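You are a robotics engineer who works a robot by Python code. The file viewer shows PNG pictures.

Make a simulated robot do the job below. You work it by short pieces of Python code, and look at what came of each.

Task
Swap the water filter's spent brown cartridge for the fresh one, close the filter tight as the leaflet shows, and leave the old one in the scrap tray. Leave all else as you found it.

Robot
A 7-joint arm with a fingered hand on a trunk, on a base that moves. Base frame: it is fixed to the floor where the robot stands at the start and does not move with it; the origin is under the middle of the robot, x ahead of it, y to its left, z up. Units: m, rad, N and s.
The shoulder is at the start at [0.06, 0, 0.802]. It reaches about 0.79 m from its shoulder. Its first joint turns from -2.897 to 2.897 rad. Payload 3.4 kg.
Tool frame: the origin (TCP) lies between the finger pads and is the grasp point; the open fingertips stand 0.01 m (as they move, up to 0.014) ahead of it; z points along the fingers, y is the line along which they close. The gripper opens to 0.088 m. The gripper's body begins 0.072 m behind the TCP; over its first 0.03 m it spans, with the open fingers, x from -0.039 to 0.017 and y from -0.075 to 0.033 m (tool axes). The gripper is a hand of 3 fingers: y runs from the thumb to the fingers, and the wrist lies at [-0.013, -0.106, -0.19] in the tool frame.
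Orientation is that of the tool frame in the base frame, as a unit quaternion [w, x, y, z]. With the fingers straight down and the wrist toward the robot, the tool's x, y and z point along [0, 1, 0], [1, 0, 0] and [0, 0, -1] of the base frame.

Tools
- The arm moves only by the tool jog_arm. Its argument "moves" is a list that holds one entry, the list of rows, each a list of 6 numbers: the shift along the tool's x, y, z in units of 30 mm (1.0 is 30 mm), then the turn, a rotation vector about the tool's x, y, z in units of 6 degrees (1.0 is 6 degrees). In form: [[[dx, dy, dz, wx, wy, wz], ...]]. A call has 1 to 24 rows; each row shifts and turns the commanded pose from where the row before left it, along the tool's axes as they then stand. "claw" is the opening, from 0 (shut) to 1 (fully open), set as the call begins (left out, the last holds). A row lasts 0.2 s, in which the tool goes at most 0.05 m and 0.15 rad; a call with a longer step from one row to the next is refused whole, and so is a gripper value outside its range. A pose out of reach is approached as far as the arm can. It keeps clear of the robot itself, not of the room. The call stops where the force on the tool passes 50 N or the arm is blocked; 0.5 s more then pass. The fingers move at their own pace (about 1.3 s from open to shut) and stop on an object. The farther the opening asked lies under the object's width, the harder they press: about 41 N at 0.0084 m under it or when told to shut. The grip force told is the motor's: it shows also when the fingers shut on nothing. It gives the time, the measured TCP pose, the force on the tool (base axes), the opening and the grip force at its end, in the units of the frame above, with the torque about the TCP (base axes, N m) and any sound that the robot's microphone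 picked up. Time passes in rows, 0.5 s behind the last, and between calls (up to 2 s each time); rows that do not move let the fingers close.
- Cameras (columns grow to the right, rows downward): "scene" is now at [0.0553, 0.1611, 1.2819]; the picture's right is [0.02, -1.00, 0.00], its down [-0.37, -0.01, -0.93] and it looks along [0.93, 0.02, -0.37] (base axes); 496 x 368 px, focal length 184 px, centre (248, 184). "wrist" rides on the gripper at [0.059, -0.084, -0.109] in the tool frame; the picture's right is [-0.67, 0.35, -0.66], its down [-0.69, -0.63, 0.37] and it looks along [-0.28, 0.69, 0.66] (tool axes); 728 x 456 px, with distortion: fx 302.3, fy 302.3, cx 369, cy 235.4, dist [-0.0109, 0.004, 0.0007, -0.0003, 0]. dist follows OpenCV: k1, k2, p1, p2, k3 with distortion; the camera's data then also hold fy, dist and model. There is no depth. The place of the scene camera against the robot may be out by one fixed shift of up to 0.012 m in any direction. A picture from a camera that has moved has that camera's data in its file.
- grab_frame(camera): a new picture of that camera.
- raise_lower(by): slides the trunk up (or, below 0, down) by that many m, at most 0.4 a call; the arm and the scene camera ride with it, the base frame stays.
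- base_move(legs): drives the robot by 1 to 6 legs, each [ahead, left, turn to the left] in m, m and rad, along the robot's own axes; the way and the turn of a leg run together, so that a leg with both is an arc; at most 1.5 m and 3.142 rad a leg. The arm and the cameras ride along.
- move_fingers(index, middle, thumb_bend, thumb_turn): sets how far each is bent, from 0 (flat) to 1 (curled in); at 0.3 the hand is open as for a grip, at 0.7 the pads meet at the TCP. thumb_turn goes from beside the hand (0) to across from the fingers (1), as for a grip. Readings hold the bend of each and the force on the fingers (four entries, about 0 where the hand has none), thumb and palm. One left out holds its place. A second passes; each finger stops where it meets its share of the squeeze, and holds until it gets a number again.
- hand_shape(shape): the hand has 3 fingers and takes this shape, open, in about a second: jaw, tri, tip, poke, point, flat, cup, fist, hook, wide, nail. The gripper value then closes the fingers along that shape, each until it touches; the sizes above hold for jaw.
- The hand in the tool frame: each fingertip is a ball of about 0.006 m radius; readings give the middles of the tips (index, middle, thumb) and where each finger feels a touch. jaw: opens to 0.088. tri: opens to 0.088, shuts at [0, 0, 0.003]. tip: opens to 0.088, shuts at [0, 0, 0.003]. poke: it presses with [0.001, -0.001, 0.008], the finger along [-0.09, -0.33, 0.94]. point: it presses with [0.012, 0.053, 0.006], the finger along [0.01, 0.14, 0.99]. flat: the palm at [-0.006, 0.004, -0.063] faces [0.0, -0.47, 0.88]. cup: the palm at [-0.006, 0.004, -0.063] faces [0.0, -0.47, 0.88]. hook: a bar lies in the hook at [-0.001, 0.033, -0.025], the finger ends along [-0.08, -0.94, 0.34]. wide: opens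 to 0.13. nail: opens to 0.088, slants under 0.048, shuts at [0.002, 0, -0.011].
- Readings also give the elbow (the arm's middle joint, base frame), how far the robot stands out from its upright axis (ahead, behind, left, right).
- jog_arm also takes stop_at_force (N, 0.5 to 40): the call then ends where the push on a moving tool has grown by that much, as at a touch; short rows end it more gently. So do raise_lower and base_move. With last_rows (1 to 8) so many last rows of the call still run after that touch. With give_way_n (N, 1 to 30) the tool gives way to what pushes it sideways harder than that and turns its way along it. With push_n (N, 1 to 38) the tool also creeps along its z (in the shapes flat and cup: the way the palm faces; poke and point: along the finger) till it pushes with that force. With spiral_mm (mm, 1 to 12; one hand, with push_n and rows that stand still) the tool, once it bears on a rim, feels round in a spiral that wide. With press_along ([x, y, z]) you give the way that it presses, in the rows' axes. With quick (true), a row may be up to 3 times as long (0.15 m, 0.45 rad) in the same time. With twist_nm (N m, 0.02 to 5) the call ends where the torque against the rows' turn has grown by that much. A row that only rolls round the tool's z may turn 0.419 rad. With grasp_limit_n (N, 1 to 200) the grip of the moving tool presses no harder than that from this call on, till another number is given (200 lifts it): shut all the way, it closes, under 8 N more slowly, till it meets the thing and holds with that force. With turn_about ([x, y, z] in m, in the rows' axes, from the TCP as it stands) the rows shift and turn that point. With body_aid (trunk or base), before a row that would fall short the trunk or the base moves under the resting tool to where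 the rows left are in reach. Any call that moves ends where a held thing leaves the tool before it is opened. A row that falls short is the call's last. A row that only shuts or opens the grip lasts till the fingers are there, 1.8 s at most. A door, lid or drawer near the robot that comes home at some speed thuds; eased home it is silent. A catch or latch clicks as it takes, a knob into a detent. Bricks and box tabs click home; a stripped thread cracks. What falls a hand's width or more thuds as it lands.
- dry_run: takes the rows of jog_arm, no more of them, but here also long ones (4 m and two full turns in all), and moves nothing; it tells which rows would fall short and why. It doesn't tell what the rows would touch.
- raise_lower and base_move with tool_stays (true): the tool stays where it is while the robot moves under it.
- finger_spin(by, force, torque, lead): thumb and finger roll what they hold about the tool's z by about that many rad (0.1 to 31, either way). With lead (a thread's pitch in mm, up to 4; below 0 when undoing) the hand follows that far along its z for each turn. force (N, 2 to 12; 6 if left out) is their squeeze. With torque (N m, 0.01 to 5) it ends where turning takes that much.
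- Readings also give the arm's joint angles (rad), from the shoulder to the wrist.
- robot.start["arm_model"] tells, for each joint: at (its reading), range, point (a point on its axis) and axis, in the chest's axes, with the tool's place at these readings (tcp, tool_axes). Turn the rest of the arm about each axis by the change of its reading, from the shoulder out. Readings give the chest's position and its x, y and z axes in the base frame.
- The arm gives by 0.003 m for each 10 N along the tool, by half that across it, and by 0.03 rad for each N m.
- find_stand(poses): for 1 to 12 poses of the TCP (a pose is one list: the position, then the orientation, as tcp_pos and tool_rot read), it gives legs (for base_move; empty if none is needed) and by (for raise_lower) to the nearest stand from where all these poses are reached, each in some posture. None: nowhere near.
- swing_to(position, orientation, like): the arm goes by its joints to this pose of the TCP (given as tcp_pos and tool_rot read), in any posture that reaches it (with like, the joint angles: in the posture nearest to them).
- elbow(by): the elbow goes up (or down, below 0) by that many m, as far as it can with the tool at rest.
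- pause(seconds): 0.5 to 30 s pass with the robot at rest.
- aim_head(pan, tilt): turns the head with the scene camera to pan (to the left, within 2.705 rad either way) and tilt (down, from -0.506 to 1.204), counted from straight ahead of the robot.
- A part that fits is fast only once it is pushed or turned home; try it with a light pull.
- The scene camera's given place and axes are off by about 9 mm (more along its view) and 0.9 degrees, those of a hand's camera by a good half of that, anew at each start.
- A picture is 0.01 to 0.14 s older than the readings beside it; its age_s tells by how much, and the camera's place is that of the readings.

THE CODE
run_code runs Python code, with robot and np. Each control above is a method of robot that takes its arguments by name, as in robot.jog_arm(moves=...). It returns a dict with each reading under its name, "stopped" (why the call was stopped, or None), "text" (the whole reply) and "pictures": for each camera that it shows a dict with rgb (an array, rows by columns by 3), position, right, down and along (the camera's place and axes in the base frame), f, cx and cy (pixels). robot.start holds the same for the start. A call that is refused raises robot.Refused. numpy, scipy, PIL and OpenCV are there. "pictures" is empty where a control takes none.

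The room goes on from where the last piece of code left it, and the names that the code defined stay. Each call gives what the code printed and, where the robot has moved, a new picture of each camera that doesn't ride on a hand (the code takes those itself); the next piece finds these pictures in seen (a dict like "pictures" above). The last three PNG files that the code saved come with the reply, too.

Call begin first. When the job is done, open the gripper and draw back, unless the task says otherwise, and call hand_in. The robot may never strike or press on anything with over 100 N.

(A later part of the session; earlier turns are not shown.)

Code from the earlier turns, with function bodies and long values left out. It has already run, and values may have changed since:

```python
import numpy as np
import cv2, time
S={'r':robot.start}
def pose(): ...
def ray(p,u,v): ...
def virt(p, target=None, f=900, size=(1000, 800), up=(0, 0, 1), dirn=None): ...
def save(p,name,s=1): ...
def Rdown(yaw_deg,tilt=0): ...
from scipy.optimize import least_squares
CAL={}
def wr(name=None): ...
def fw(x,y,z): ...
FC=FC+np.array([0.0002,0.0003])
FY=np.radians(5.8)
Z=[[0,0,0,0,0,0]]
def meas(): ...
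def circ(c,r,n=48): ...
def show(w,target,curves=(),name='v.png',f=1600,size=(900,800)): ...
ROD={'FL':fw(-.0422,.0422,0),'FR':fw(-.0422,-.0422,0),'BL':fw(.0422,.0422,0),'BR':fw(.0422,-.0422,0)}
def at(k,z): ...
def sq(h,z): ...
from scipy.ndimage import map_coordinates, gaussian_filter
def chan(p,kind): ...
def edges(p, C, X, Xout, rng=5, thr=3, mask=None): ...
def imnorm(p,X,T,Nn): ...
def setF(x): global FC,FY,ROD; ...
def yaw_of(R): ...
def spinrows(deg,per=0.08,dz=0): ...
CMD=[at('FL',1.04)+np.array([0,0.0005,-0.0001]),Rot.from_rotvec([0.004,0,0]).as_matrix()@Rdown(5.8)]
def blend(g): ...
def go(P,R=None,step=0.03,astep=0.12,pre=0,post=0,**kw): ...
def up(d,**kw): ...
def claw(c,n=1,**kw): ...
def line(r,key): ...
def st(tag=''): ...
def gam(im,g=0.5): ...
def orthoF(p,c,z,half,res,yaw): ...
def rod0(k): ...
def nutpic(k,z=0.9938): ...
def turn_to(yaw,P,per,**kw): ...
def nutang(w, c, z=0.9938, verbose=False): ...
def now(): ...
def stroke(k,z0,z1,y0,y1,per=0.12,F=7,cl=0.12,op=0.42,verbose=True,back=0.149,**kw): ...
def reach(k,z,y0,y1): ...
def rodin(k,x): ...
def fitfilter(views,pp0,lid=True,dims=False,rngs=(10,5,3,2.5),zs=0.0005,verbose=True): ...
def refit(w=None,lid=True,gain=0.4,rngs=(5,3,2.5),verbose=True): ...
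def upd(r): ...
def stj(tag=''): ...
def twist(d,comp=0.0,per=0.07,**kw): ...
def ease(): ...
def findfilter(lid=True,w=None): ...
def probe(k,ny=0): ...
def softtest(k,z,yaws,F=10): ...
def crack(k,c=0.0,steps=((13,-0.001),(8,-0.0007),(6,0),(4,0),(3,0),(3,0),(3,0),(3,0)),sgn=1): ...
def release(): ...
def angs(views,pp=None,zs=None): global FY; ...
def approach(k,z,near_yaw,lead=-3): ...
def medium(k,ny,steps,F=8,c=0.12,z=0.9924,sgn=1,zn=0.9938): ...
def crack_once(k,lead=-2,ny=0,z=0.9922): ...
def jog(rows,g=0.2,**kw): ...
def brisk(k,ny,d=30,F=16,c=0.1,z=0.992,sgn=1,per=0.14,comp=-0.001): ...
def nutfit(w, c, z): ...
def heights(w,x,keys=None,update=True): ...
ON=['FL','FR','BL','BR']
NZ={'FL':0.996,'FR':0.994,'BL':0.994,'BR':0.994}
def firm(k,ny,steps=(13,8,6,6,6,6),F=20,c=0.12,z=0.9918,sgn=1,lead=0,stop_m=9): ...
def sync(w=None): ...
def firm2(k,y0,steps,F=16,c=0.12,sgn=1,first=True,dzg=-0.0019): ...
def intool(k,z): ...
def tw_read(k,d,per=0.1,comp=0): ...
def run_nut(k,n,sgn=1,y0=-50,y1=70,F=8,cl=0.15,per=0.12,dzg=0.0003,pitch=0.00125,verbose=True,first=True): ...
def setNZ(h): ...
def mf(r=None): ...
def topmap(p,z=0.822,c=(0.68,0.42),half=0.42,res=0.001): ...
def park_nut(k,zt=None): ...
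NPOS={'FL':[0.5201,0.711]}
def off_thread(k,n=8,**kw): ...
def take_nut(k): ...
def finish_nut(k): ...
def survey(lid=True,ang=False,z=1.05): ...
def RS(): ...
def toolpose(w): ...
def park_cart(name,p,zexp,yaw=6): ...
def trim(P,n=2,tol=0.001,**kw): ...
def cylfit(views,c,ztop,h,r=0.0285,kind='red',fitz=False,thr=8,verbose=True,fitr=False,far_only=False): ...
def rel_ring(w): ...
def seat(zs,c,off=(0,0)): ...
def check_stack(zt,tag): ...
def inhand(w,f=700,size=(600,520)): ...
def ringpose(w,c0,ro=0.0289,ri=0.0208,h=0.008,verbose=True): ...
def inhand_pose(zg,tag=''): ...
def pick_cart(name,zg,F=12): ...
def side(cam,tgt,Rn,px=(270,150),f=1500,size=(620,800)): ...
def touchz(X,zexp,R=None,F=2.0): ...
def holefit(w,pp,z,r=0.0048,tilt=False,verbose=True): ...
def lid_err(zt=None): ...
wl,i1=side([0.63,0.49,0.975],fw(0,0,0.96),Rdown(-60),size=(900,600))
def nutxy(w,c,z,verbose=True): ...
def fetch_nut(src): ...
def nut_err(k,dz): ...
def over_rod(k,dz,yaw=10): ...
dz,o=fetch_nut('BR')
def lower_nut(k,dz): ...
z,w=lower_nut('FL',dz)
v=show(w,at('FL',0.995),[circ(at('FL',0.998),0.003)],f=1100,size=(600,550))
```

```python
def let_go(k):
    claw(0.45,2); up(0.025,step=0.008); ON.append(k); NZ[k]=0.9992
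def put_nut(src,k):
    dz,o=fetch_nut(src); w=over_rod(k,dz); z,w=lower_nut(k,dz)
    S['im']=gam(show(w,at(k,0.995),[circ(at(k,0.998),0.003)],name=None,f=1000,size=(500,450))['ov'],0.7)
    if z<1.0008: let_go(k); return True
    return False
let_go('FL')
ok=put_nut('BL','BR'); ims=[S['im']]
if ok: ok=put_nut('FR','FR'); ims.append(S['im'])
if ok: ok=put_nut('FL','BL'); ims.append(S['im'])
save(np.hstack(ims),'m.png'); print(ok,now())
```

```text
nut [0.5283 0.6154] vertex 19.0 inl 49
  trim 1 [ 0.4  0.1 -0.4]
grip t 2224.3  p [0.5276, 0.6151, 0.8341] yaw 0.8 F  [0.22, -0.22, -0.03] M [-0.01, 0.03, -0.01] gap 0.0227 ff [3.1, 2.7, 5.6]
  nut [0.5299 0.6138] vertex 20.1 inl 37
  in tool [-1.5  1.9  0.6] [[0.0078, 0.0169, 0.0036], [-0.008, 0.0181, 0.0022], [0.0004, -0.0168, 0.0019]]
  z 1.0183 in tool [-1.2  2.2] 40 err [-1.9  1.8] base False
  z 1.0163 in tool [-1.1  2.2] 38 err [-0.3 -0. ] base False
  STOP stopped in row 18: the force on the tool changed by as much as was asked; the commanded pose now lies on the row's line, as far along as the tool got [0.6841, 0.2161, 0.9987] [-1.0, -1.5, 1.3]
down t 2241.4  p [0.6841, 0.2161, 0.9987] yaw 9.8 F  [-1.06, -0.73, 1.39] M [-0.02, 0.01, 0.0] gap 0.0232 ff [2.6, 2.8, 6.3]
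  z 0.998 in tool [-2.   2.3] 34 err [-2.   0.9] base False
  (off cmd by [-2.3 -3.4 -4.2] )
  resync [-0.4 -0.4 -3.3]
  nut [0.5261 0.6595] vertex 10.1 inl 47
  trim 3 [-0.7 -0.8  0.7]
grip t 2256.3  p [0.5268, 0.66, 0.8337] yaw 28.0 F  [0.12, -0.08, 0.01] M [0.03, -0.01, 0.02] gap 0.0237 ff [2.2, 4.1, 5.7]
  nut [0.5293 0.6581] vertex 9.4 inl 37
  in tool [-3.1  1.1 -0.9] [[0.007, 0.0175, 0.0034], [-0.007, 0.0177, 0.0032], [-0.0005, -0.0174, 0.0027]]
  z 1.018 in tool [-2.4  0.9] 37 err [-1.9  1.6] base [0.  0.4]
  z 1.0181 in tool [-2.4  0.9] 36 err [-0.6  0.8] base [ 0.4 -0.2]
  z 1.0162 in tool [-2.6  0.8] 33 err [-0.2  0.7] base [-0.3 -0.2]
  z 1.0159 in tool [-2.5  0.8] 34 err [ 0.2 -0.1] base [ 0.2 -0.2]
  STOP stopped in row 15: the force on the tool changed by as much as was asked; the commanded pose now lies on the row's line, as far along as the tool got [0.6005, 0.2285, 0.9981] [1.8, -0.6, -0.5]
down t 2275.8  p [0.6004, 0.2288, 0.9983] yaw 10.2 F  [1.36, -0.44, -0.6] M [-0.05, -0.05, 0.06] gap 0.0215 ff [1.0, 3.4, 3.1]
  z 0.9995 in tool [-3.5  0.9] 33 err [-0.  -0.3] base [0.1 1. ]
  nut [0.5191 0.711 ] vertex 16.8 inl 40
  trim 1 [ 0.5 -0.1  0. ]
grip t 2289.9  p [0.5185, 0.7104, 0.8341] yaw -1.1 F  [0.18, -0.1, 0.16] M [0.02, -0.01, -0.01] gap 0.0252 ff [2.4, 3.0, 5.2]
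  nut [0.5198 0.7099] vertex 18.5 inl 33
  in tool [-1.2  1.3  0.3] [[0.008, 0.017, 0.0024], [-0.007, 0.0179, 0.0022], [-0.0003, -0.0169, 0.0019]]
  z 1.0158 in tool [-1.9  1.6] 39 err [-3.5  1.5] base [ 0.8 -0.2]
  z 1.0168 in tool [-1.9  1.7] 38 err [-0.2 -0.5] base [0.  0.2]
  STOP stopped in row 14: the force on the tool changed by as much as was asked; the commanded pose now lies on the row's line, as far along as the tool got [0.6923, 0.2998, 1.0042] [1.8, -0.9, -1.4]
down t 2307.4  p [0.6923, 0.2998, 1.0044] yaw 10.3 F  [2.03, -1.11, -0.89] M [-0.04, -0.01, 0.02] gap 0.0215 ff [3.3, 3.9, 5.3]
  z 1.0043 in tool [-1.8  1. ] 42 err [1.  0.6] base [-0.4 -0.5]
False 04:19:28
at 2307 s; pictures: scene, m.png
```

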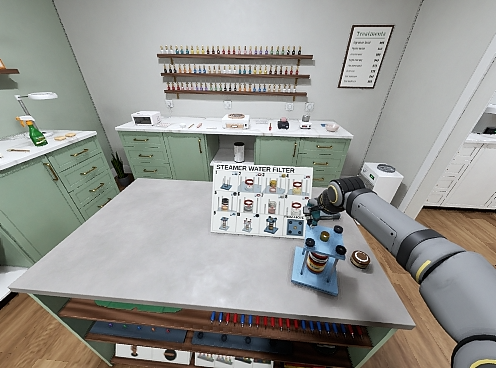

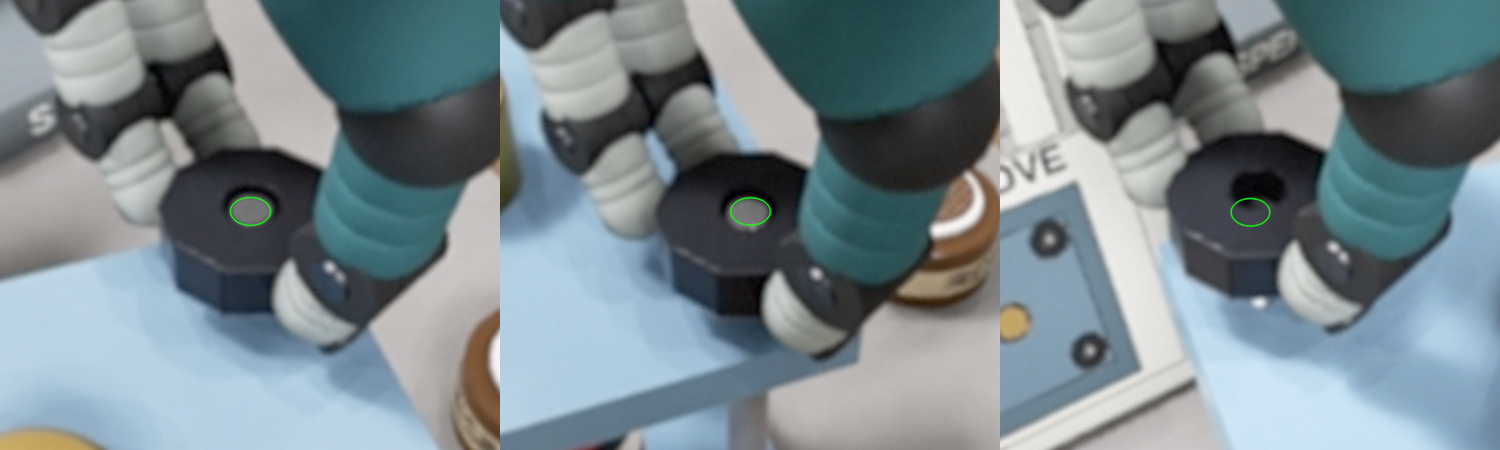

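```python
import inspect
print(CMD[0], ROD, FC, FY)
go(CMD[0]+[0.001,-0.0005,0.0003],step=0.001,post=3,g=0); st('shift'); print(mf())
r=go(CMD[0]+[0,0,-0.008],step=0.001,stop_at_force=2.5,g=0); jog(Z*3,g=0); st('down'); e,z,w=nut_err('BL',-0.0002)
```

```text
[0.6923 0.2998 1.0042] {'FL': array([0.61096895, 0.30888046, 0.        ]), 'FR': array([0.60101954, 0.22506895, 0.        ]), 'BL': array([0.69478046, 0.29893105, 0.        ]), 'BR': array([0.68483105, 0.21511954, 0.        ])} [0.6479 0.262 ] -0.1181587903600161
shift t 2308.5  p [0.694, 0.2993, 1.0045] yaw 10.3 F  [-0.21, -0.01, -0.33] M [-0.01, 0.0, 0.0] gap 0.0215 ff [3.1, 3.1, 6.2]
[-0.21 -0.01 -0.33]
  STOP stopped in row 8: the force on the tool changed by as much as was asked; the commanded pose now lies on the row's line, as far along as the tool got [0.6922, 0.2987, 0.9995] [0.9, -0.8, 1.5]
down t 2311.2  p [0.6922, 0.2987, 0.9995] yaw 10.3 F  [1.57, -0.84, 1.19] M [0.0, -0.02, 0.0] gap 0.0217 ff [3.3, 4.2, 5.7]
  z 0.9994 in tool [-1.7  1.4] 46 err [0. 1.] base [-0.4 -1.6]
at 2311 s; pictures: scene
```

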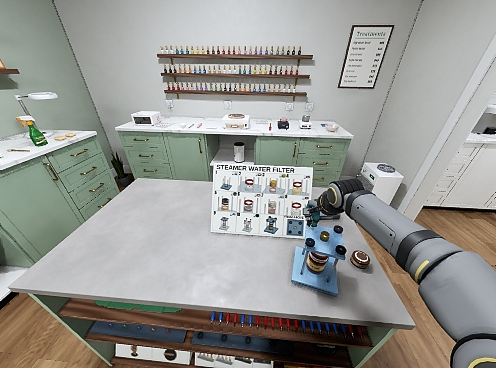

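```python
let_go('BL'); w,x=survey(ang=True); heights(w,x)
show(w,fw(0,0,0.985),name='a.png',f=1100,size=(900,800))
import os; print([f for f in os.listdir('.') if f.endswith('png')]); print(list(CAL.keys()))
```

```text
filter [0.6478 0.262 ] -6.82 dz 2.0 inl 94  from first [-31. -35.]
  angles {'FL': 35.0, 'FR': 33.4, 'BL': 0.4, 'BR': 0.1}
  heights {'FL': (998.4, 35.9, 0.0, 48.0), 'BR': (996.8, 32.7, 1.0, 31.0), 'FR': (997.1, 33.0, 0.7, 34.0), 'BL': (997.6, 2.5, -0.1, 44.0)}
['a.png', 'v1.png', 's.png', 'w.png', 'v2.png', 'v.png', 'v3.png', 'c3.png', 'c5.png', 'c11.png', 'm.png']
['w2', 'c1', 'c2', 'c3', 'c4', 'c5', 'c6', 'c7', 'c8', 'c9', 'c11', 'y1', 't1', 'n1', 'n2', 'p1', 'lid0', 'lid1', 'lid2', 'o1', 'felt1', 'felt_held', 'felt_free', 'felt_up', 'carb1', 'carbon_held', 'carbon_free', 'carbon_up', 'brown1', 'brown_held', 'brown_free', 'brown_up', 'ring1', 'st1', 'st2', 'st3']
at 2317 s; pictures: scene, a.png
```

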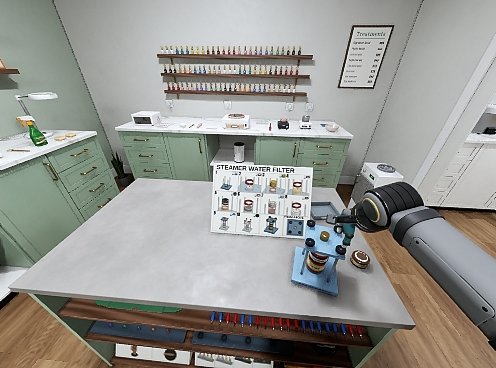

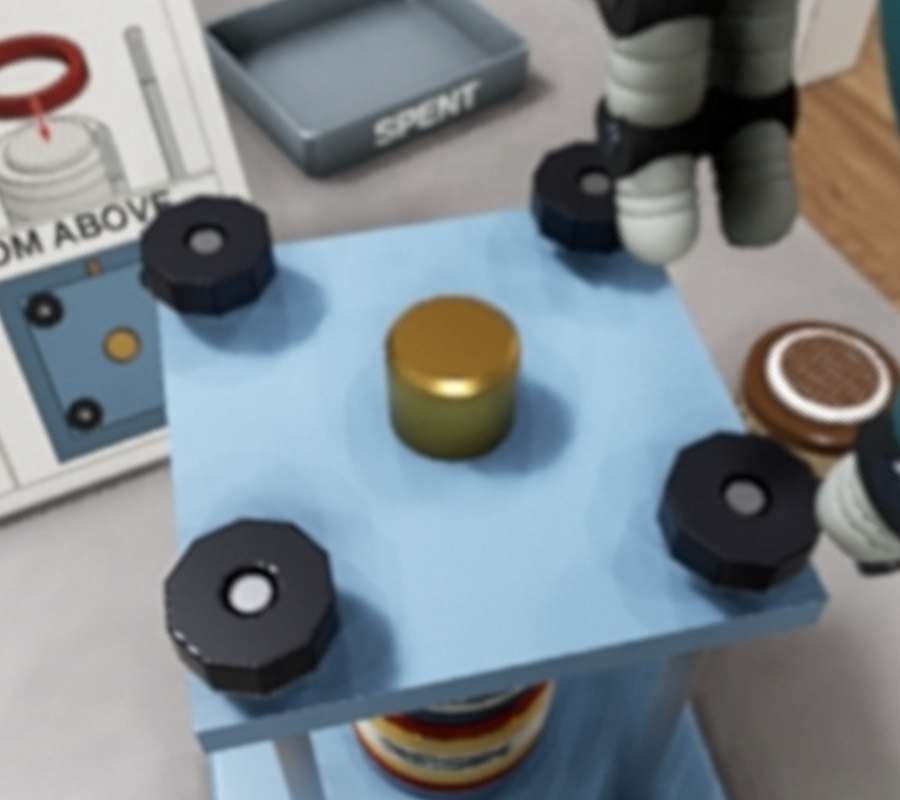

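```python
from PIL import Image
ims=[]
for k in ['w2','c1','c2','c3','c4','c5','c6','c7','c8','c9','c11','y1']:
    im=cv2.resize(CAL[k]['rgb'],(364,228)); im=np.ascontiguousarray(im); cv2.putText(im,k,(5,20),0,0.7,(255,0,0),2); ims.append(im)
save(np.vstack([np.hstack(ims[i:i+3]) for i in range(0,12,3)]),'m.png')
```

```text
at 2317 s; pictures: m.png
```

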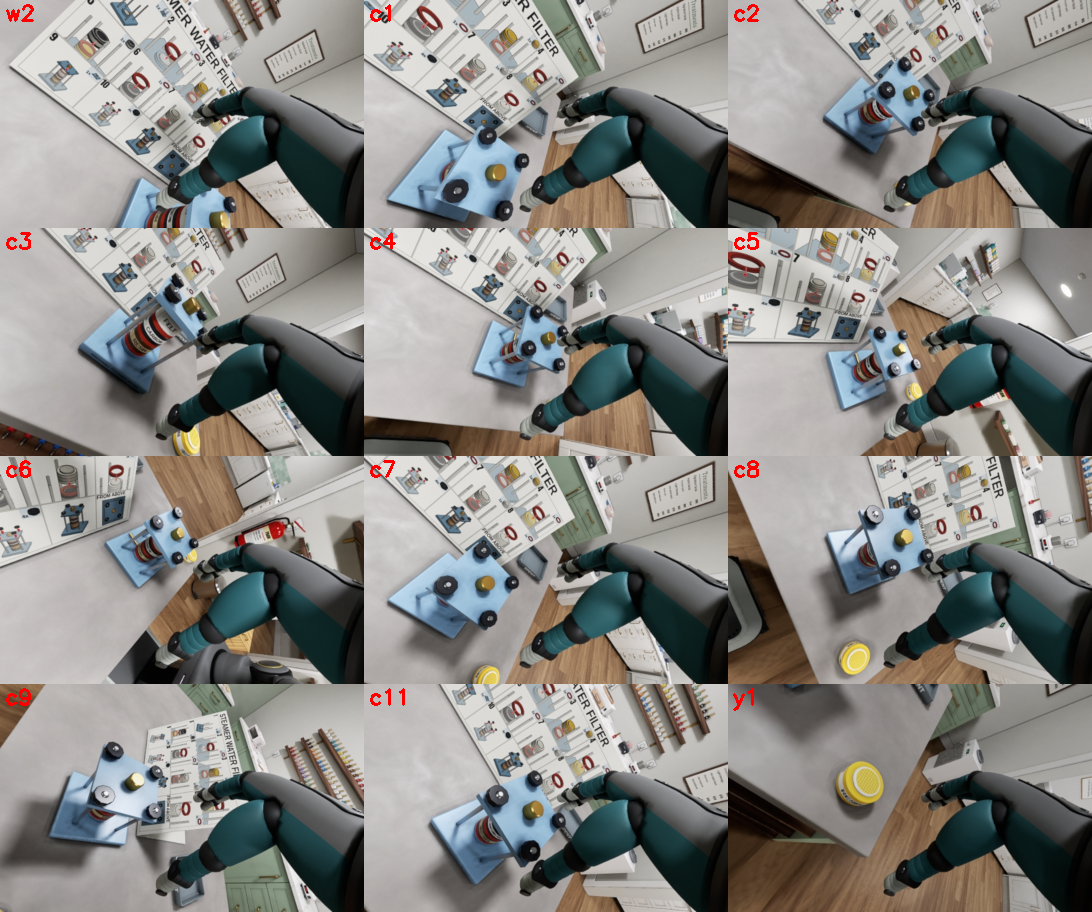

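```python
p=CAL['w2']; v=virt(p,dirn=ray(p,260,200),f=620,size=(1300,950)); save(v['rgb'],'a.png')
p=CAL['c5']; v=virt(p,dirn=ray(p,150,170),f=1100,size=(1300,800)); save(v['rgb'],'v1.png')
```

```text
at 2317 s; pictures: a.png, v1.png
```

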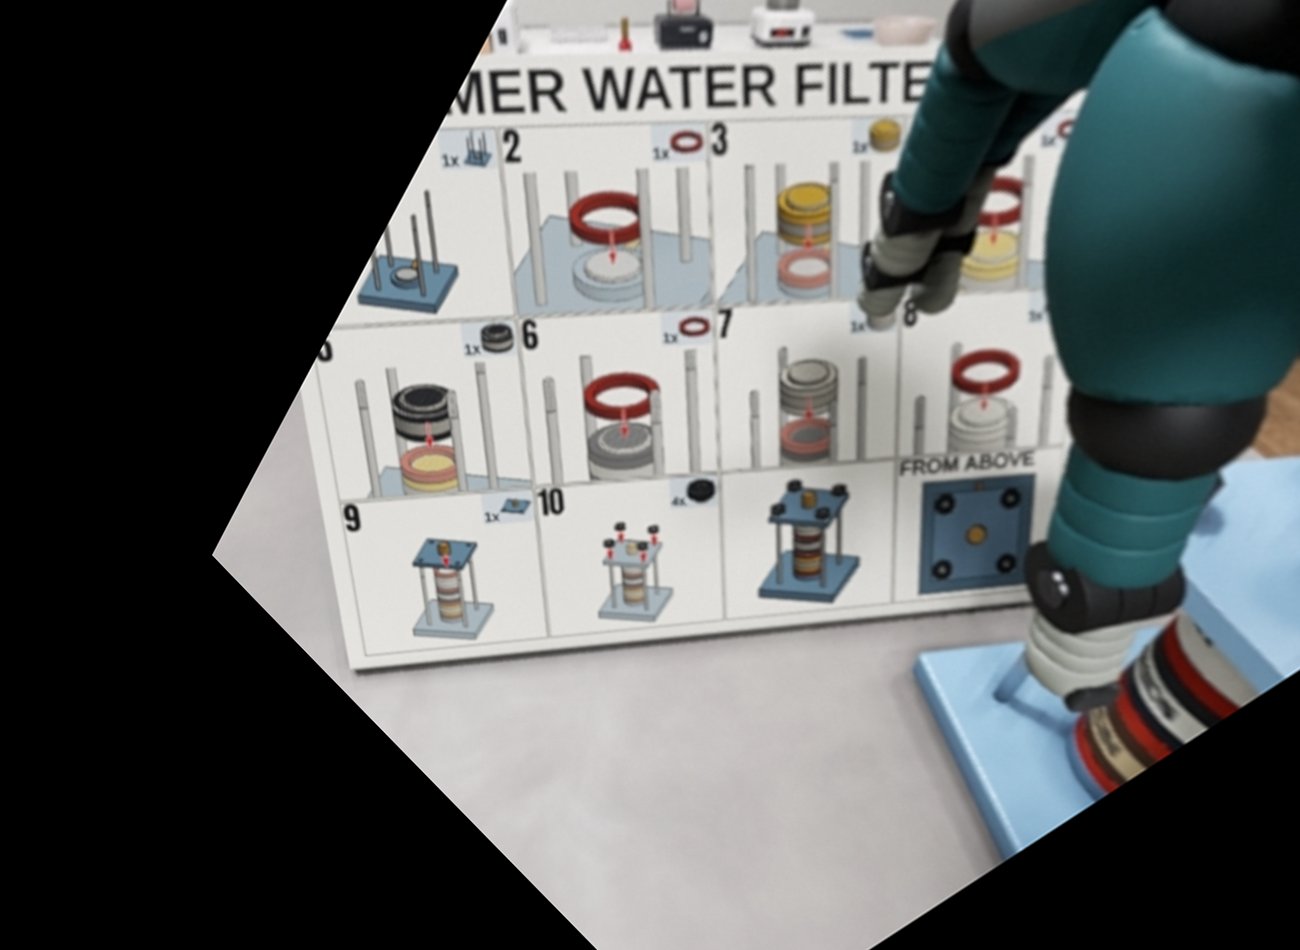

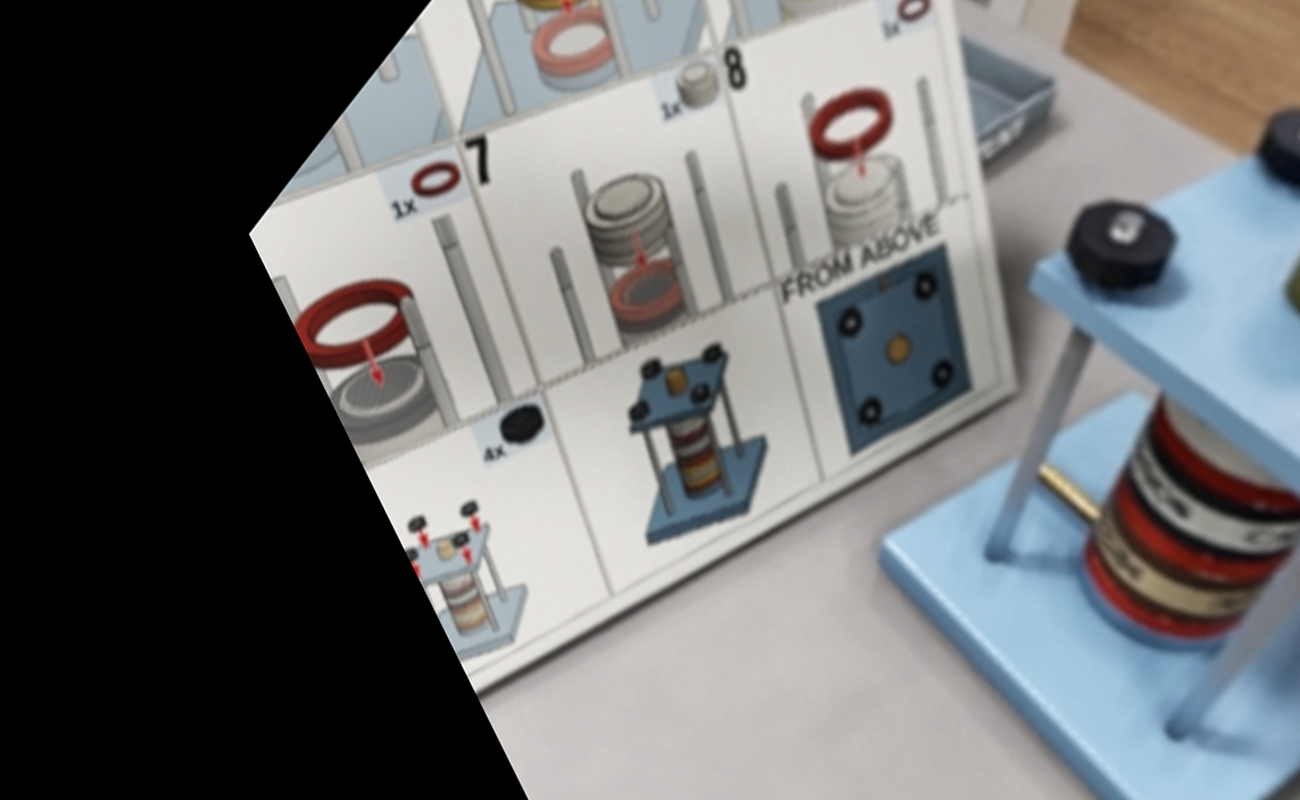

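```python
upd(robot.hand_shape(shape='tip')); st('tip')
def down_nut(k,n,y0=70,y1=-50,F=8,cl=0.15,per=0.12,dzg=0.0003,pitch=0.00125,bias=0.0,first=True,mstop=0.12):
    dz=-pitch*(y0-y1)/360
    z=NZ[k]+dzg
    if first: go(at(k,max(CMD[0][2],z+0.025)),Rdown(y0),step=0.025,astep=0.14,claw=0.42); go(at(k,z),step=0.008)
    ok=True
    for i in range(n):
        z=NZ[k]+dzg
        if i or not first:
            r=turn_to(y0,at(k,z),0.149,pre=1,claw=0.42)
            if r['stopped']: ok=False; break
        r=claw(cl,1,grasp_limit_n=F); t0=r['fingertips']; m0=r['moment'][2]
        if bias: go(at(k,z-bias),step=0.002,g=0)
        r=turn_to(y1,at(k,z+dz-bias),per,g=0); NZ[k]+=dz*0.97; t=r['fingertips']; span=t[0][1]-t[2][1]
        print('  ',i,'NZ %.1f span %.0f %.0f'%(NZ[k]*1000,(t0[0][1]-t0[2][1])*1000,span*1000),'F',r['ft_force'],'Mz',m0,r['moment'][2],'thx',t[2][0],'e',((pose()[0]-CMD[0])*1000).round(1),r['stopped'] or '')
        if r['stopped'] or np.linalg.norm(r['ft_force'])>8 or span<0.024 or abs(r['moment'][2])>mstop: ok=False; break
    claw(0.45,1); return ok
down_nut('FL',4,bias=0.0007)
w,x=survey(ang=True); heights(w,x)
show(w,fw(0,0,0.985),name='a.png',f=1100,size=(900,800))
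```

```text
tip t 2317.9  p [0.5957, 0.2352, 1.0506] yaw -7.1 F [0.1, 0.2, -0.3] M [0.0, -0.05, 0.0] gap 0.0795 ff [0.0, 0.0, 0.0]
   0 NZ 998.8 span 35 35 F [-0.5, 2.0, 0.5] Mz -0.01 0.08 thx 0.0002 e [ 0.1 -0.7  0.8] 
   1 NZ 998.4 span 35 36 F [1.4, -1.8, -0.3] Mz 0.03 -0.02 thx -0.0004 e [0.5 1.1 0.2] 
   2 NZ 998.0 span 35 35 F [0.8, -1.6, 0.4] Mz -0.01 0.04 thx 0.0004 e [-0.9  0.1  0.3] 
   3 NZ 997.6 span 36 36 F [2.2, 1.7, 0.2] Mz 0.01 0.02 thx -0.0009 e [ 0.5  0.3 -0.2] 
filter [0.6473 0.2616] -6.72 dz 2.3 inl 94  from first [-31. -35.]
  angles {'FL': 28.4, 'FR': 33.6, 'BL': 0.7, 'BR': 35.5}
  heights {'FL': (997.0, 28.5, 0.2, 41.0), 'BR': (997.3, 34.8, 0.3, 41.0), 'FR': (997.4, 33.6, 0.8, 36.0), 'BL': (997.6, 2.9, -0.2, 44.0)}
at 2367 s; pictures: scene, a.png
```

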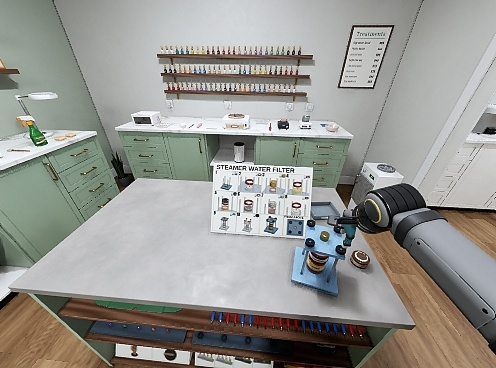

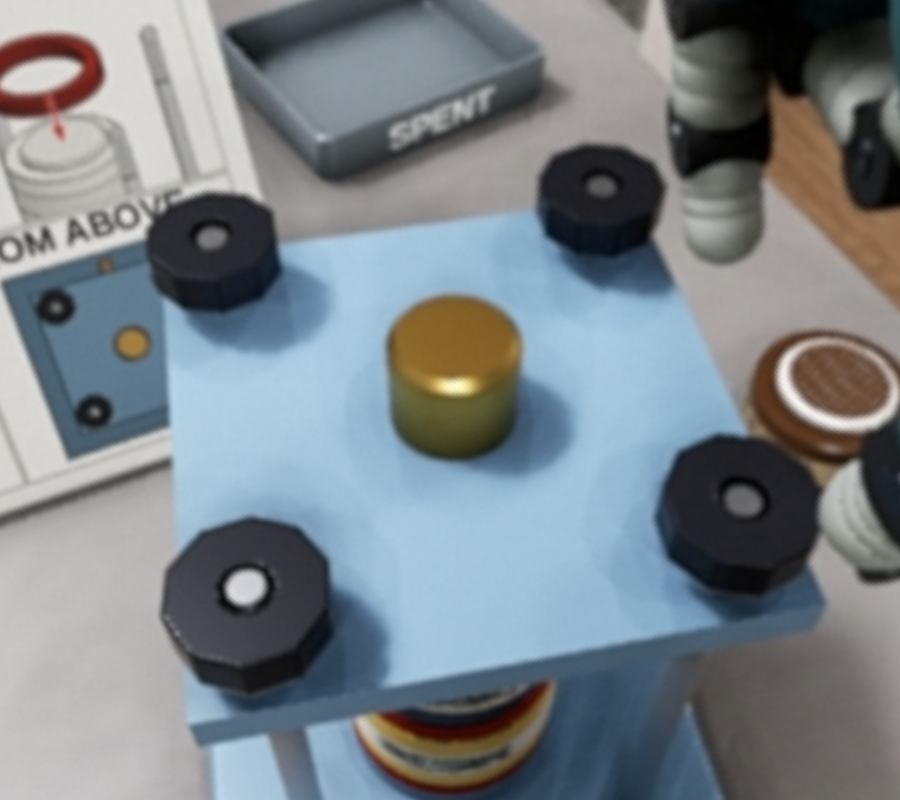

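```python
print('BR'); ok=down_nut('BR',4,y0=65,y1=-55,bias=0.0007)
w,x=survey(ang=True); heights(w,x)
if ok:
    print('FR'); ok=down_nut('FR',4,bias=0.0007)
    w,x=survey(ang=True); heights(w,x)
show(w,fw(0,0,0.985),name='a.png',f=1100,size=(900,800))
```

```text
BR
   0 NZ 998.8 span 35 35 F [1.3, 2.6, 0.2] Mz 0.03 0.07 thx 0.001 e [-0.6 -0.3 -0.3] 
   1 NZ 998.4 span 35 35 F [-1.9, 0.2, 0.4] Mz 0.02 0.03 thx 0.0001 e [0.1 1.2 0.3] 
   2 NZ 998.0 span 35 35 F [-1.0, 0.7, -0.4] Mz 0.02 0.01 thx 0.0 e [ 0.5 -0.2 -0.5] 
   3 NZ 997.6 span 35 34 F [0.4, -0.7, -0.5] Mz 0.03 0.05 thx 0.0016 e [-0.7  0.4 -0.6] 
filter [0.6478 0.2623] -6.89 dz 1.7 inl 85  from first [-31. -34.]
  angles {'FL': 29.2, 'FR': 35.0, 'BL': 0.0, 'BR': 24.9}
  heights {'FL': (997.0, 28.6, 0.1, 40.0), 'BR': (995.7, 24.8, 0.5, 44.0), 'FR': (997.8, 34.1, 0.7, 41.0), 'BL': (997.6, 0.7, 0.2, 43.0)}
FR
   0 NZ 998.8 span 35 37 F [1.3, 0.7, 2.9] Mz -0.04 0.04 thx 0.0009 e [ 0.7 -1.3  0.4] 
   1 NZ 998.4 span 36 36 F [1.2, -1.4, -0.6] Mz -0.01 0.02 thx 0.0011 e [ 0.1  0.8 -0.5] 
   2 NZ 998.0 span 36 35 F [3.1, 0.3, 0.4] Mz 0.0 0.06 thx 0.0011 e [-0.1 -0.1  0.2] 
   3 NZ 997.6 span 35 35 F [1.9, 0.8, -0.3] Mz -0.01 0.05 thx -0.0002 e [ 0.4 -0.7  1.5] 
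filter [0.647  0.2616] -6.5 dz 2.2 inl 92  from first [-32. -35.]
  angles {'FL': 28.2, 'FR': 35.8, 'BL': 35.9, 'BR': 25.2}
  heights {'FL': (997.3, 28.1, 0.3, 43.0), 'BR': (995.6, 25.0, 0.0, 43.0), 'FR': (995.7, 34.4, 0.6, 37.0), 'BL': (997.6, 2.6, -0.4, 43.0)}
at 2466 s; pictures: scene, a.png
```

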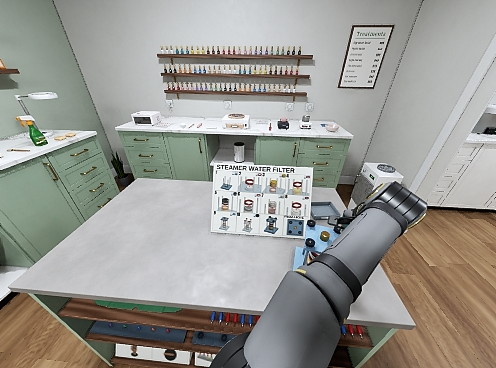

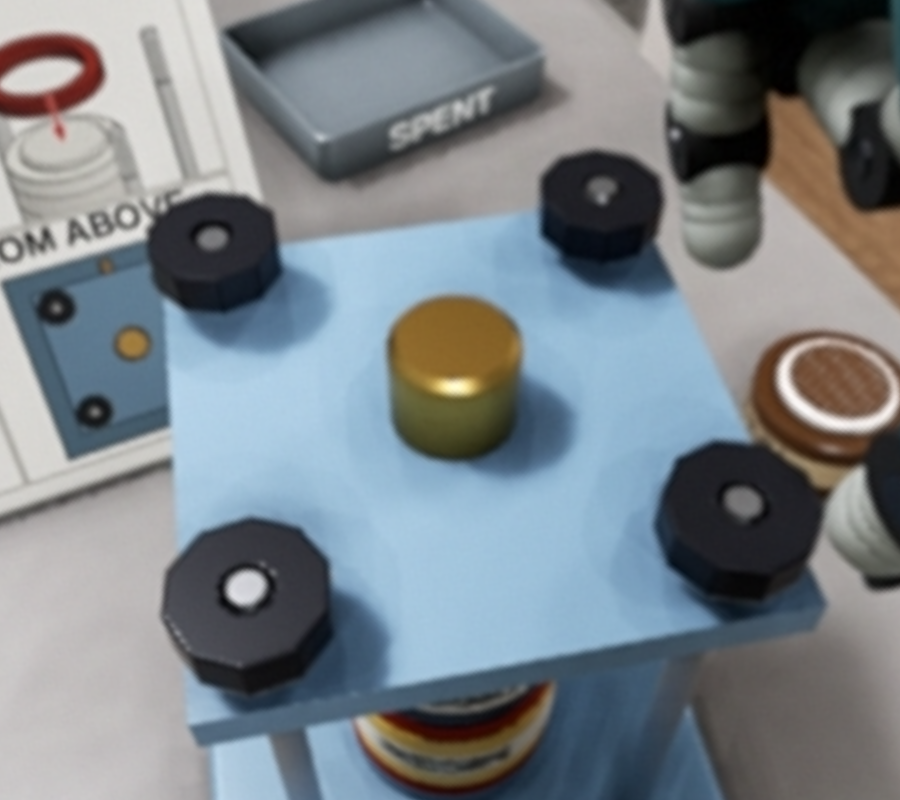

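```python
stj('now'); print(S['r']['elbow'])
print('BL'); ok=down_nut('BL',4,bias=0.0007)
w,x=survey(ang=True); heights(w,x); stj('now')
show(w,fw(0,0,0.985),name='a.png',f=1100,size=(900,800))
```

```text
now t 2465.7  p [0.5937, 0.2329, 1.0494] yaw -6.7 F [0.5, -0.1, 0.0] M [0.0, 0.0, 0.03] gap 0.0389 ff [0.0, 0.0, 0.1]
      J [-1.548, 0.712, -2.318, 1.915, 0.874, 1.201, -0.628] chest [0.1768, 0.2552, 0.9474]  [2.094, -2.094]
[0.248, 0.4166, 1.1638]
BL
   0 NZ 998.8 span 35 35 F [0.0, -2.7, -0.3] Mz -0.01 0.06 thx -0.0001 e [0.2 0.1 0.4] 
   1 NZ 998.4 span 34 34 F [-0.2, -3.2, 0.4] Mz -0.01 0.02 thx 0.0006 e [0.2 1.6 0.1] 
   2 NZ 998.0 span 35 34 F [2.6, -3.2, 1.0] Mz -0.01 0.04 thx -0.0008 e [ 0.4  1.3 -0.2] 
   3 NZ 997.6 span 35 35 F [-1.3, -0.9, 0.3] Mz 0.0 -0.01 thx 0.0009 e [ 1.  -0.9 -0.9] 
filter [0.6472 0.2617] -6.76 dz 1.8 inl 85  from first [-32. -35.]
  angles {'FL': 28.4, 'FR': 35.2, 'BL': 33.5, 'BR': 24.9}
  heights {'FL': (997.2, 28.3, 0.1, 40.0), 'BR': (995.7, 24.9, 0.3, 48.0), 'FR': (996.1, 33.5, 0.6, 36.0), 'BL': (995.9, 36.0, -0.1, 44.0)}
now t 2515.5  p [0.5927, 0.2327, 1.0508] yaw -7.0 F [0.1, 0.1, 0.0] M [0.02, -0.03, -0.01] gap 0.04 ff [0.1, 0.0, 0.1]
      J [-1.831, 0.553, -2.421, 1.918, 0.63, 1.065, -0.468] chest [0.1755, 0.2554, 0.9486]  [2.094, -2.094]
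at 2516 s; pictures: scene, a.png
```

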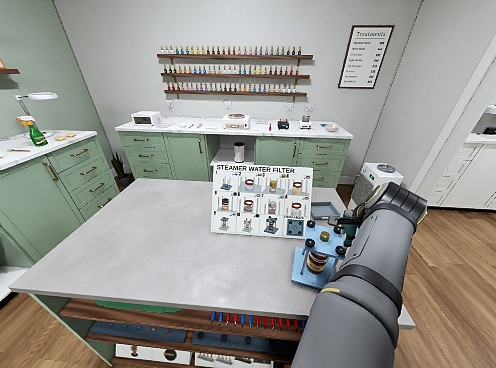

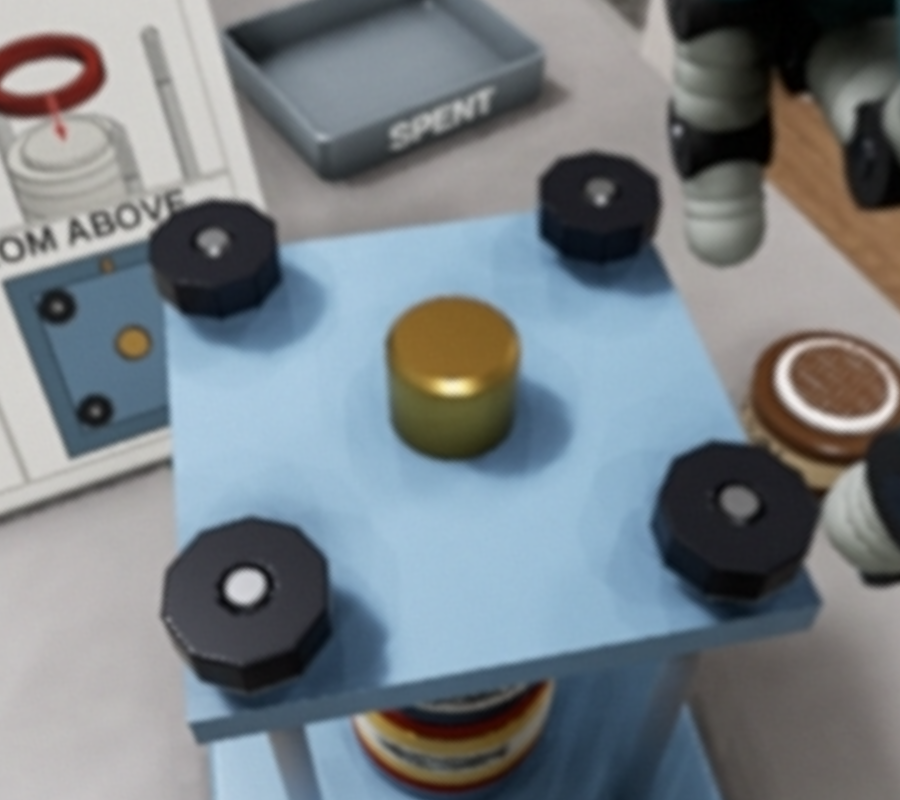

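```python
print('FL'); ok=down_nut('FL',7)
w,x=survey(ang=True); heights(w,x)
print('BR'); ok=down_nut('BR',7,y0=65,y1=-55)
w,x=survey(ang=True); heights(w,x); stj('now')
show(w,fw(0,0,0.985),name='a.png',f=1100,size=(900,800))
```

```text
FL
   0 NZ 997.2 span 36 36 F [4.0, 2.8, 3.6] Mz -0.01 0.04 thx 0.0021 e [0.4 0.9 0.4] 
   1 NZ 996.8 span 35 36 F [2.4, 1.3, 0.7] Mz -0.03 0.02 thx 0.0014 e [ 2.   1.3 -0.1] 
   2 NZ 996.4 span 36 35 F [3.0, -1.6, 1.3] Mz 0.0 0.06 thx 0.0006 e [-0.2  1.6  0.9] 
   3 NZ 996.0 span 34 36 F [0.7, -1.3, -0.1] Mz -0.02 0.04 thx 0.0007 e [-0.8 -0.2  1.5] 
   4 NZ 995.6 span 34 34 F [3.3, 0.3, -0.6] Mz 0.0 0.04 thx 0.0 e [0.8 0.7 0.8] 
   5 NZ 995.2 span 35 34 F [1.9, -0.6, 1.6] Mz 0.0 0.01 thx 0.0013 e [0.1 1.4 0.2] 
   6 NZ 994.8 span 35 36 F [0.0, -0.8, 0.3] Mz 0.0 0.06 thx 0.0004 e [1.1 1.  0.9] 
filter [0.6472 0.262 ] -6.45 dz 2.6 inl 87  from first [-32. -35.]
  angles {'FL': 5.8, 'FR': 35.4, 'BL': 33.5, 'BR': 23.7}
  heights {'FL': (995.1, 7.0, -0.0, 48.0), 'BR': (995.8, 25.2, -0.1, 44.0), 'FR': (996.2, 33.3, 0.6, 39.0), 'BL': (996.4, 33.6, -0.5, 46.0)}
BR
   0 NZ 997.2 span 36 35 F [2.5, -1.0, 3.1] Mz -0.03 0.0 thx 0.0006 e [0.2 1.2 0.5] 
   1 NZ 996.8 span 36 34 F [0.7, -0.1, 1.2] Mz -0.02 0.02 thx 0.0007 e [ 0.5  0.6 -0.6] 
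   2 NZ 996.4 span 35 35 F [-0.3, -1.4, 0.8] Mz 0.02 0.02 thx -0.0004 e [ 0.2  1.1 -0.3] 
   3 NZ 996.0 span 35 35 F [1.0, -0.3, -0.3] Mz 0.04 0.04 thx -0.0006 e [-0.1  0.7  0.5] 
   4 NZ 995.6 span 34 36 F [-0.7, -1.5, 0.9] Mz 0.01 0.07 thx -0.0009 e [-0.2  1.1  1.4] 
   5 NZ 995.2 span 35 35 F [1.0, -1.6, -0.1] Mz -0.01 0.04 thx 0.0005 e [-0.1  0.3  1. ] 
   6 NZ 994.8 span 35 35 F [-0.5, -1.5, -0.1] Mz -0.01 0.08 thx 0.001 e [1.  0.1 0.1] 
filter [0.6479 0.2623] -6.96 dz 0.3 inl 92  from first [-31. -34.]
  angles {'FL': 5.9, 'FR': 35.8, 'BL': 33.3, 'BR': 7.4}
  heights {'FL': (995.8, 6.7, -0.0, 43.0), 'BR': (995.2, 7.1, 0.3, 46.0), 'FR': (998.5, 34.7, 0.2, 41.0), 'BL': (998.0, 35.2, 0.1, 50.0)}
now t 2672.0  p [0.5931, 0.2327, 1.0511] yaw -6.7 F [-0.4, 0.2, 0.7] M [0.0, 0.01, 0.03] gap 0.0387 ff [0.0, 0.1, 0.0]
      J [-2.058, 0.469, -2.541, 1.92, 0.468, 0.998, -0.354] chest [0.176, 0.2553, 0.9478]  [2.094, -2.094]
at 2672 s; pictures: scene, a.png
```

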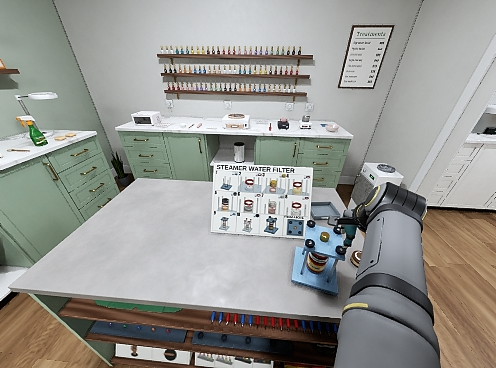

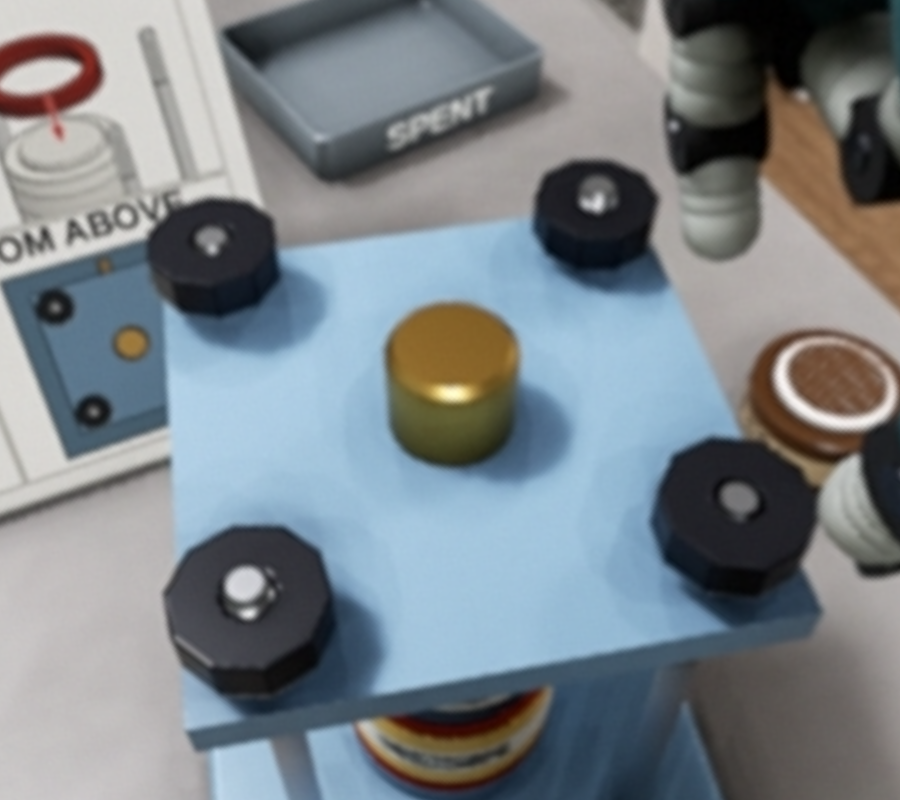

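```python
print('FR'); ok=down_nut('FR',7)
w,x=survey(ang=True); heights(w,x)
print('BL'); ok=down_nut('BL',7)
w,x=survey(ang=True); heights(w,x); stj('now')
show(w,fw(0,0,0.985),name='a.png',f=1100,size=(900,800))
```

```text
FR
   0 NZ 997.2 span 36 35 F [2.7, 1.1, 0.6] Mz 0.01 0.04 thx 0.0008 e [ 0.8 -0.5 -0.9] 
   1 NZ 996.8 span 35 34 F [1.9, 0.1, -0.4] Mz 0.01 0.06 thx 0.0014 e [ 0.4 -1.  -0.2] 
   2 NZ 996.4 span 35 36 F [-0.3, -2.1, -0.3] Mz -0.01 0.01 thx -0.0001 e [0.9 1.1 0.7] 
   3 NZ 996.0 span 36 34 F [0.2, -1.0, 2.6] Mz 0.02 0.06 thx 0.0015 e [0.  1.7 1. ] 
   4 NZ 995.6 span 34 34 F [1.1, -2.4, -0.6] Mz 0.04 0.01 thx 0.0006 e [-0.3  1.7 -1. ] 
   5 NZ 995.2 span 35 35 F [1.6, -2.2, 0.0] Mz -0.02 0.06 thx 0.0007 e [-0.8  0.8  1.4] 
   6 NZ 994.8 span 35 35 F [1.2, -0.1, 1.2] Mz 0.0 0.05 thx 0.0013 e [1.4 0.2 0.9] 
filter [0.6479 0.2621] -6.75 dz 0.0 inl 95  from first [-31. -35.]
  angles {'FL': 5.9, 'FR': 23.0, 'BL': 32.6, 'BR': 7.0}
  heights {'FL': (996.2, 6.8, -0.1, 43.0), 'BR': (995.0, 8.8, -0.0, 47.0), 'FR': (995.2, 24.3, 0.3, 42.0), 'BL': (998.1, 2.2, -0.2, 47.0)}
BL
   0 NZ 997.2 span 33 35 F [0.9, -2.4, -0.1] Mz 0.01 0.0 thx -0.001 e [-0.4  0.4 -0.7] 
   1 NZ 996.8 span 35 35 F [-1.3, -0.5, 1.1] Mz 0.01 0.0 thx -0.0003 e [ 0.3 -0.2 -0.6] 
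   2 NZ 996.4 span 35 35 F [-1.1, -1.0, -0.3] Mz 0.01 0.05 thx -0.0002 e [-0.6 -1.   1.3] 
   3 NZ 996.0 span 36 34 F [-2.0, -0.8, 0.6] Mz -0.01 0.0 thx 0.0005 e [0.  0.1 1.1] 
   4 NZ 995.6 span 35 34 F [1.4, 0.0, -1.2] Mz 0.02 0.04 thx -0.0001 e [ 0.8 -1.4  0.3] 
   5 NZ 995.2 span 36 35 F [0.7, -3.3, 0.1] Mz 0.01 -0.01 thx 0.0012 e [-0.9  1.6  0.7] 
   6 NZ 994.8 span 35 34 F [-1.1, 0.8, 3.2] Mz 0.03 0.05 thx -0.0002 e [-0.5  0.1  2. ] 
filter [0.6471 0.2618] -7.2 dz 0.1 inl 99  from first [-32. -35.]
  angles {'FL': 6.5, 'FR': 26.1, 'BL': 29.6, 'BR': 7.2}
  heights {'FL': (996.0, 7.2, -0.1, 49.0), 'BR': (995.1, 7.2, 1.0, 44.0), 'FR': (996.1, 28.5, 0.4, 41.0), 'BL': (994.9, 30.1, 0.4, 40.0)}
now t 2828.8  p [0.5938, 0.2324, 1.0514] yaw -6.8 F [-0.3, -0.5, -0.3] M [0.01, 0.02, 0.02] gap 0.0393 ff [0.0, 0.1, 0.0]
      J [-1.859, 0.541, -2.435, 1.918, 0.613, 1.054, -0.456] chest [0.1764, 0.2558, 0.9488]  [2.094, -2.094]
at 2829 s; pictures: scene, a.png
```

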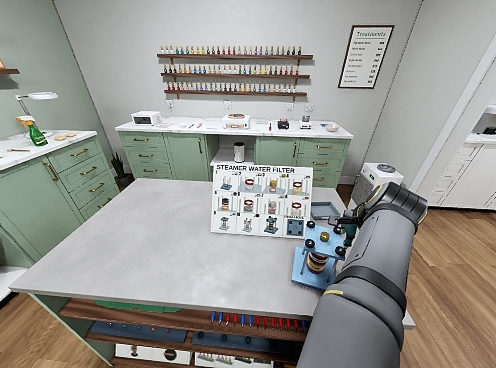

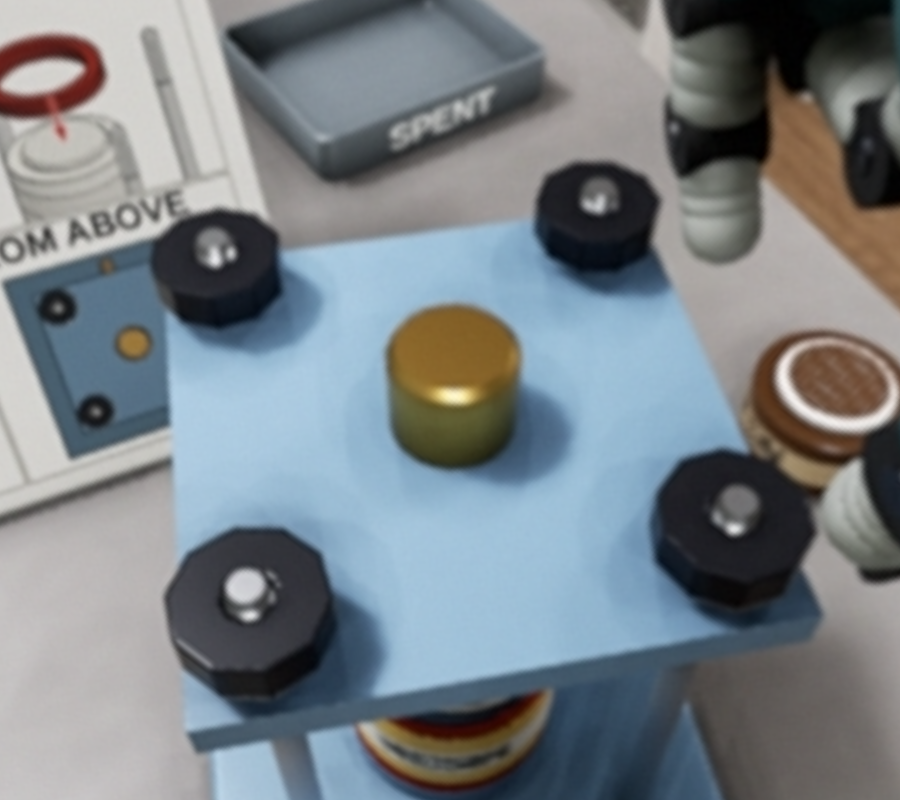

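```python
TURN={k:0 for k in ROD}
def snug(k,n=1,F=8,cl=0.15,chunk=20,mstop=0.13,dzg=0.0003):
    y0,y1=(65,-55) if k=='BR' else (70,-50)
    z=NZ[k]+dzg
    go(at(k,max(CMD[0][2],z+0.025)),Rdown(y0),step=0.025,astep=0.14,claw=0.42); go(at(k,z),step=0.008)
    done=False
    for i in range(n):
        z=NZ[k]+dzg
        if i: turn_to(y0,at(k,z),0.149,pre=1,claw=0.42)
        r=claw(cl,1,grasp_limit_n=F); out=[]; y=y0
        while y>y1+1:
            y-=chunk; NZ[k]-=0.00125*chunk/360*0.97; TURN[k]+=chunk
            r=turn_to(y,at(k,NZ[k]+dzg),0.12,g=0); t=r['fingertips']; span=t[0][1]-t[2][1]
            out.append('M%.2f|F%.0f|s%.0f|x%.1f'%(r['moment'][2],np.linalg.norm(r['ft_force']),span*1000,t[2][0]*1000))
            if r['stopped'] or np.linalg.norm(r['ft_force'])>8 or span<0.026 or abs(r['moment'][2])>mstop: done=True; break
        print(' ',k,TURN[k],'NZ %.1f'%(NZ[k]*1000),out,r['stopped'] or '')
        if done: break
    claw(0.45,1); up(0.025,step=0.012); return done
for k in ['FL','BR','FR','BL']: snug(k,1)
w,x=survey(ang=True); heights(w,x)
show(w,fw(0,0,0.985),name='a.png',f=1100,size=(900,800))
```

```text
FL 120 NZ 994.3 ['M0.04|F2|s34|x0.1', 'M0.07|F5|s34|x0.1', 'M0.12|F7|s34|x0.1', 'M0.06|F4|s34|x0.1', 'M0.11|F5|s35|x0.0', 'M0.12|F4|s35|x-1.5'] 
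  BR 40 NZ 994.6 ['M0.12|F3|s34|x-2.2', 'M0.14|F6|s34|x2.2'] 
  FR 120 NZ 994.3 ['M0.03|F1|s35|x-0.7', 'M0.04|F2|s35|x-0.5', 'M0.03|F2|s35|x-0.5', 'M0.08|F3|s35|x0.4', 'M0.08|F2|s35|x0.6', 'M0.14|F4|s36|x0.6'] 
  BL 100 NZ 994.4 ['M0.06|F1|s34|x0.4', 'M0.12|F1|s35|x-0.5', 'M0.13|F1|s35|x-0.5', 'M0.12|F2|s35|x-0.5', 'M0.20|F1|s34|x-0.2'] 
filter [0.6481 0.2609] -6.87 dz -0.5 inl 88  from first [-31. -36.]
  angles {'FL': 12.6, 'FR': 22.2, 'BL': 32.9, 'BR': 17.7}
  heights {'FL': (995.8, 12.2, 0.1, 43.0), 'BR': (995.4, 18.5, 0.4, 42.0), 'FR': (995.4, 27.3, 0.2, 37.0), 'BL': (995.3, 33.0, 0.2, 41.0)}
at 2890 s; pictures: scene, a.png
```

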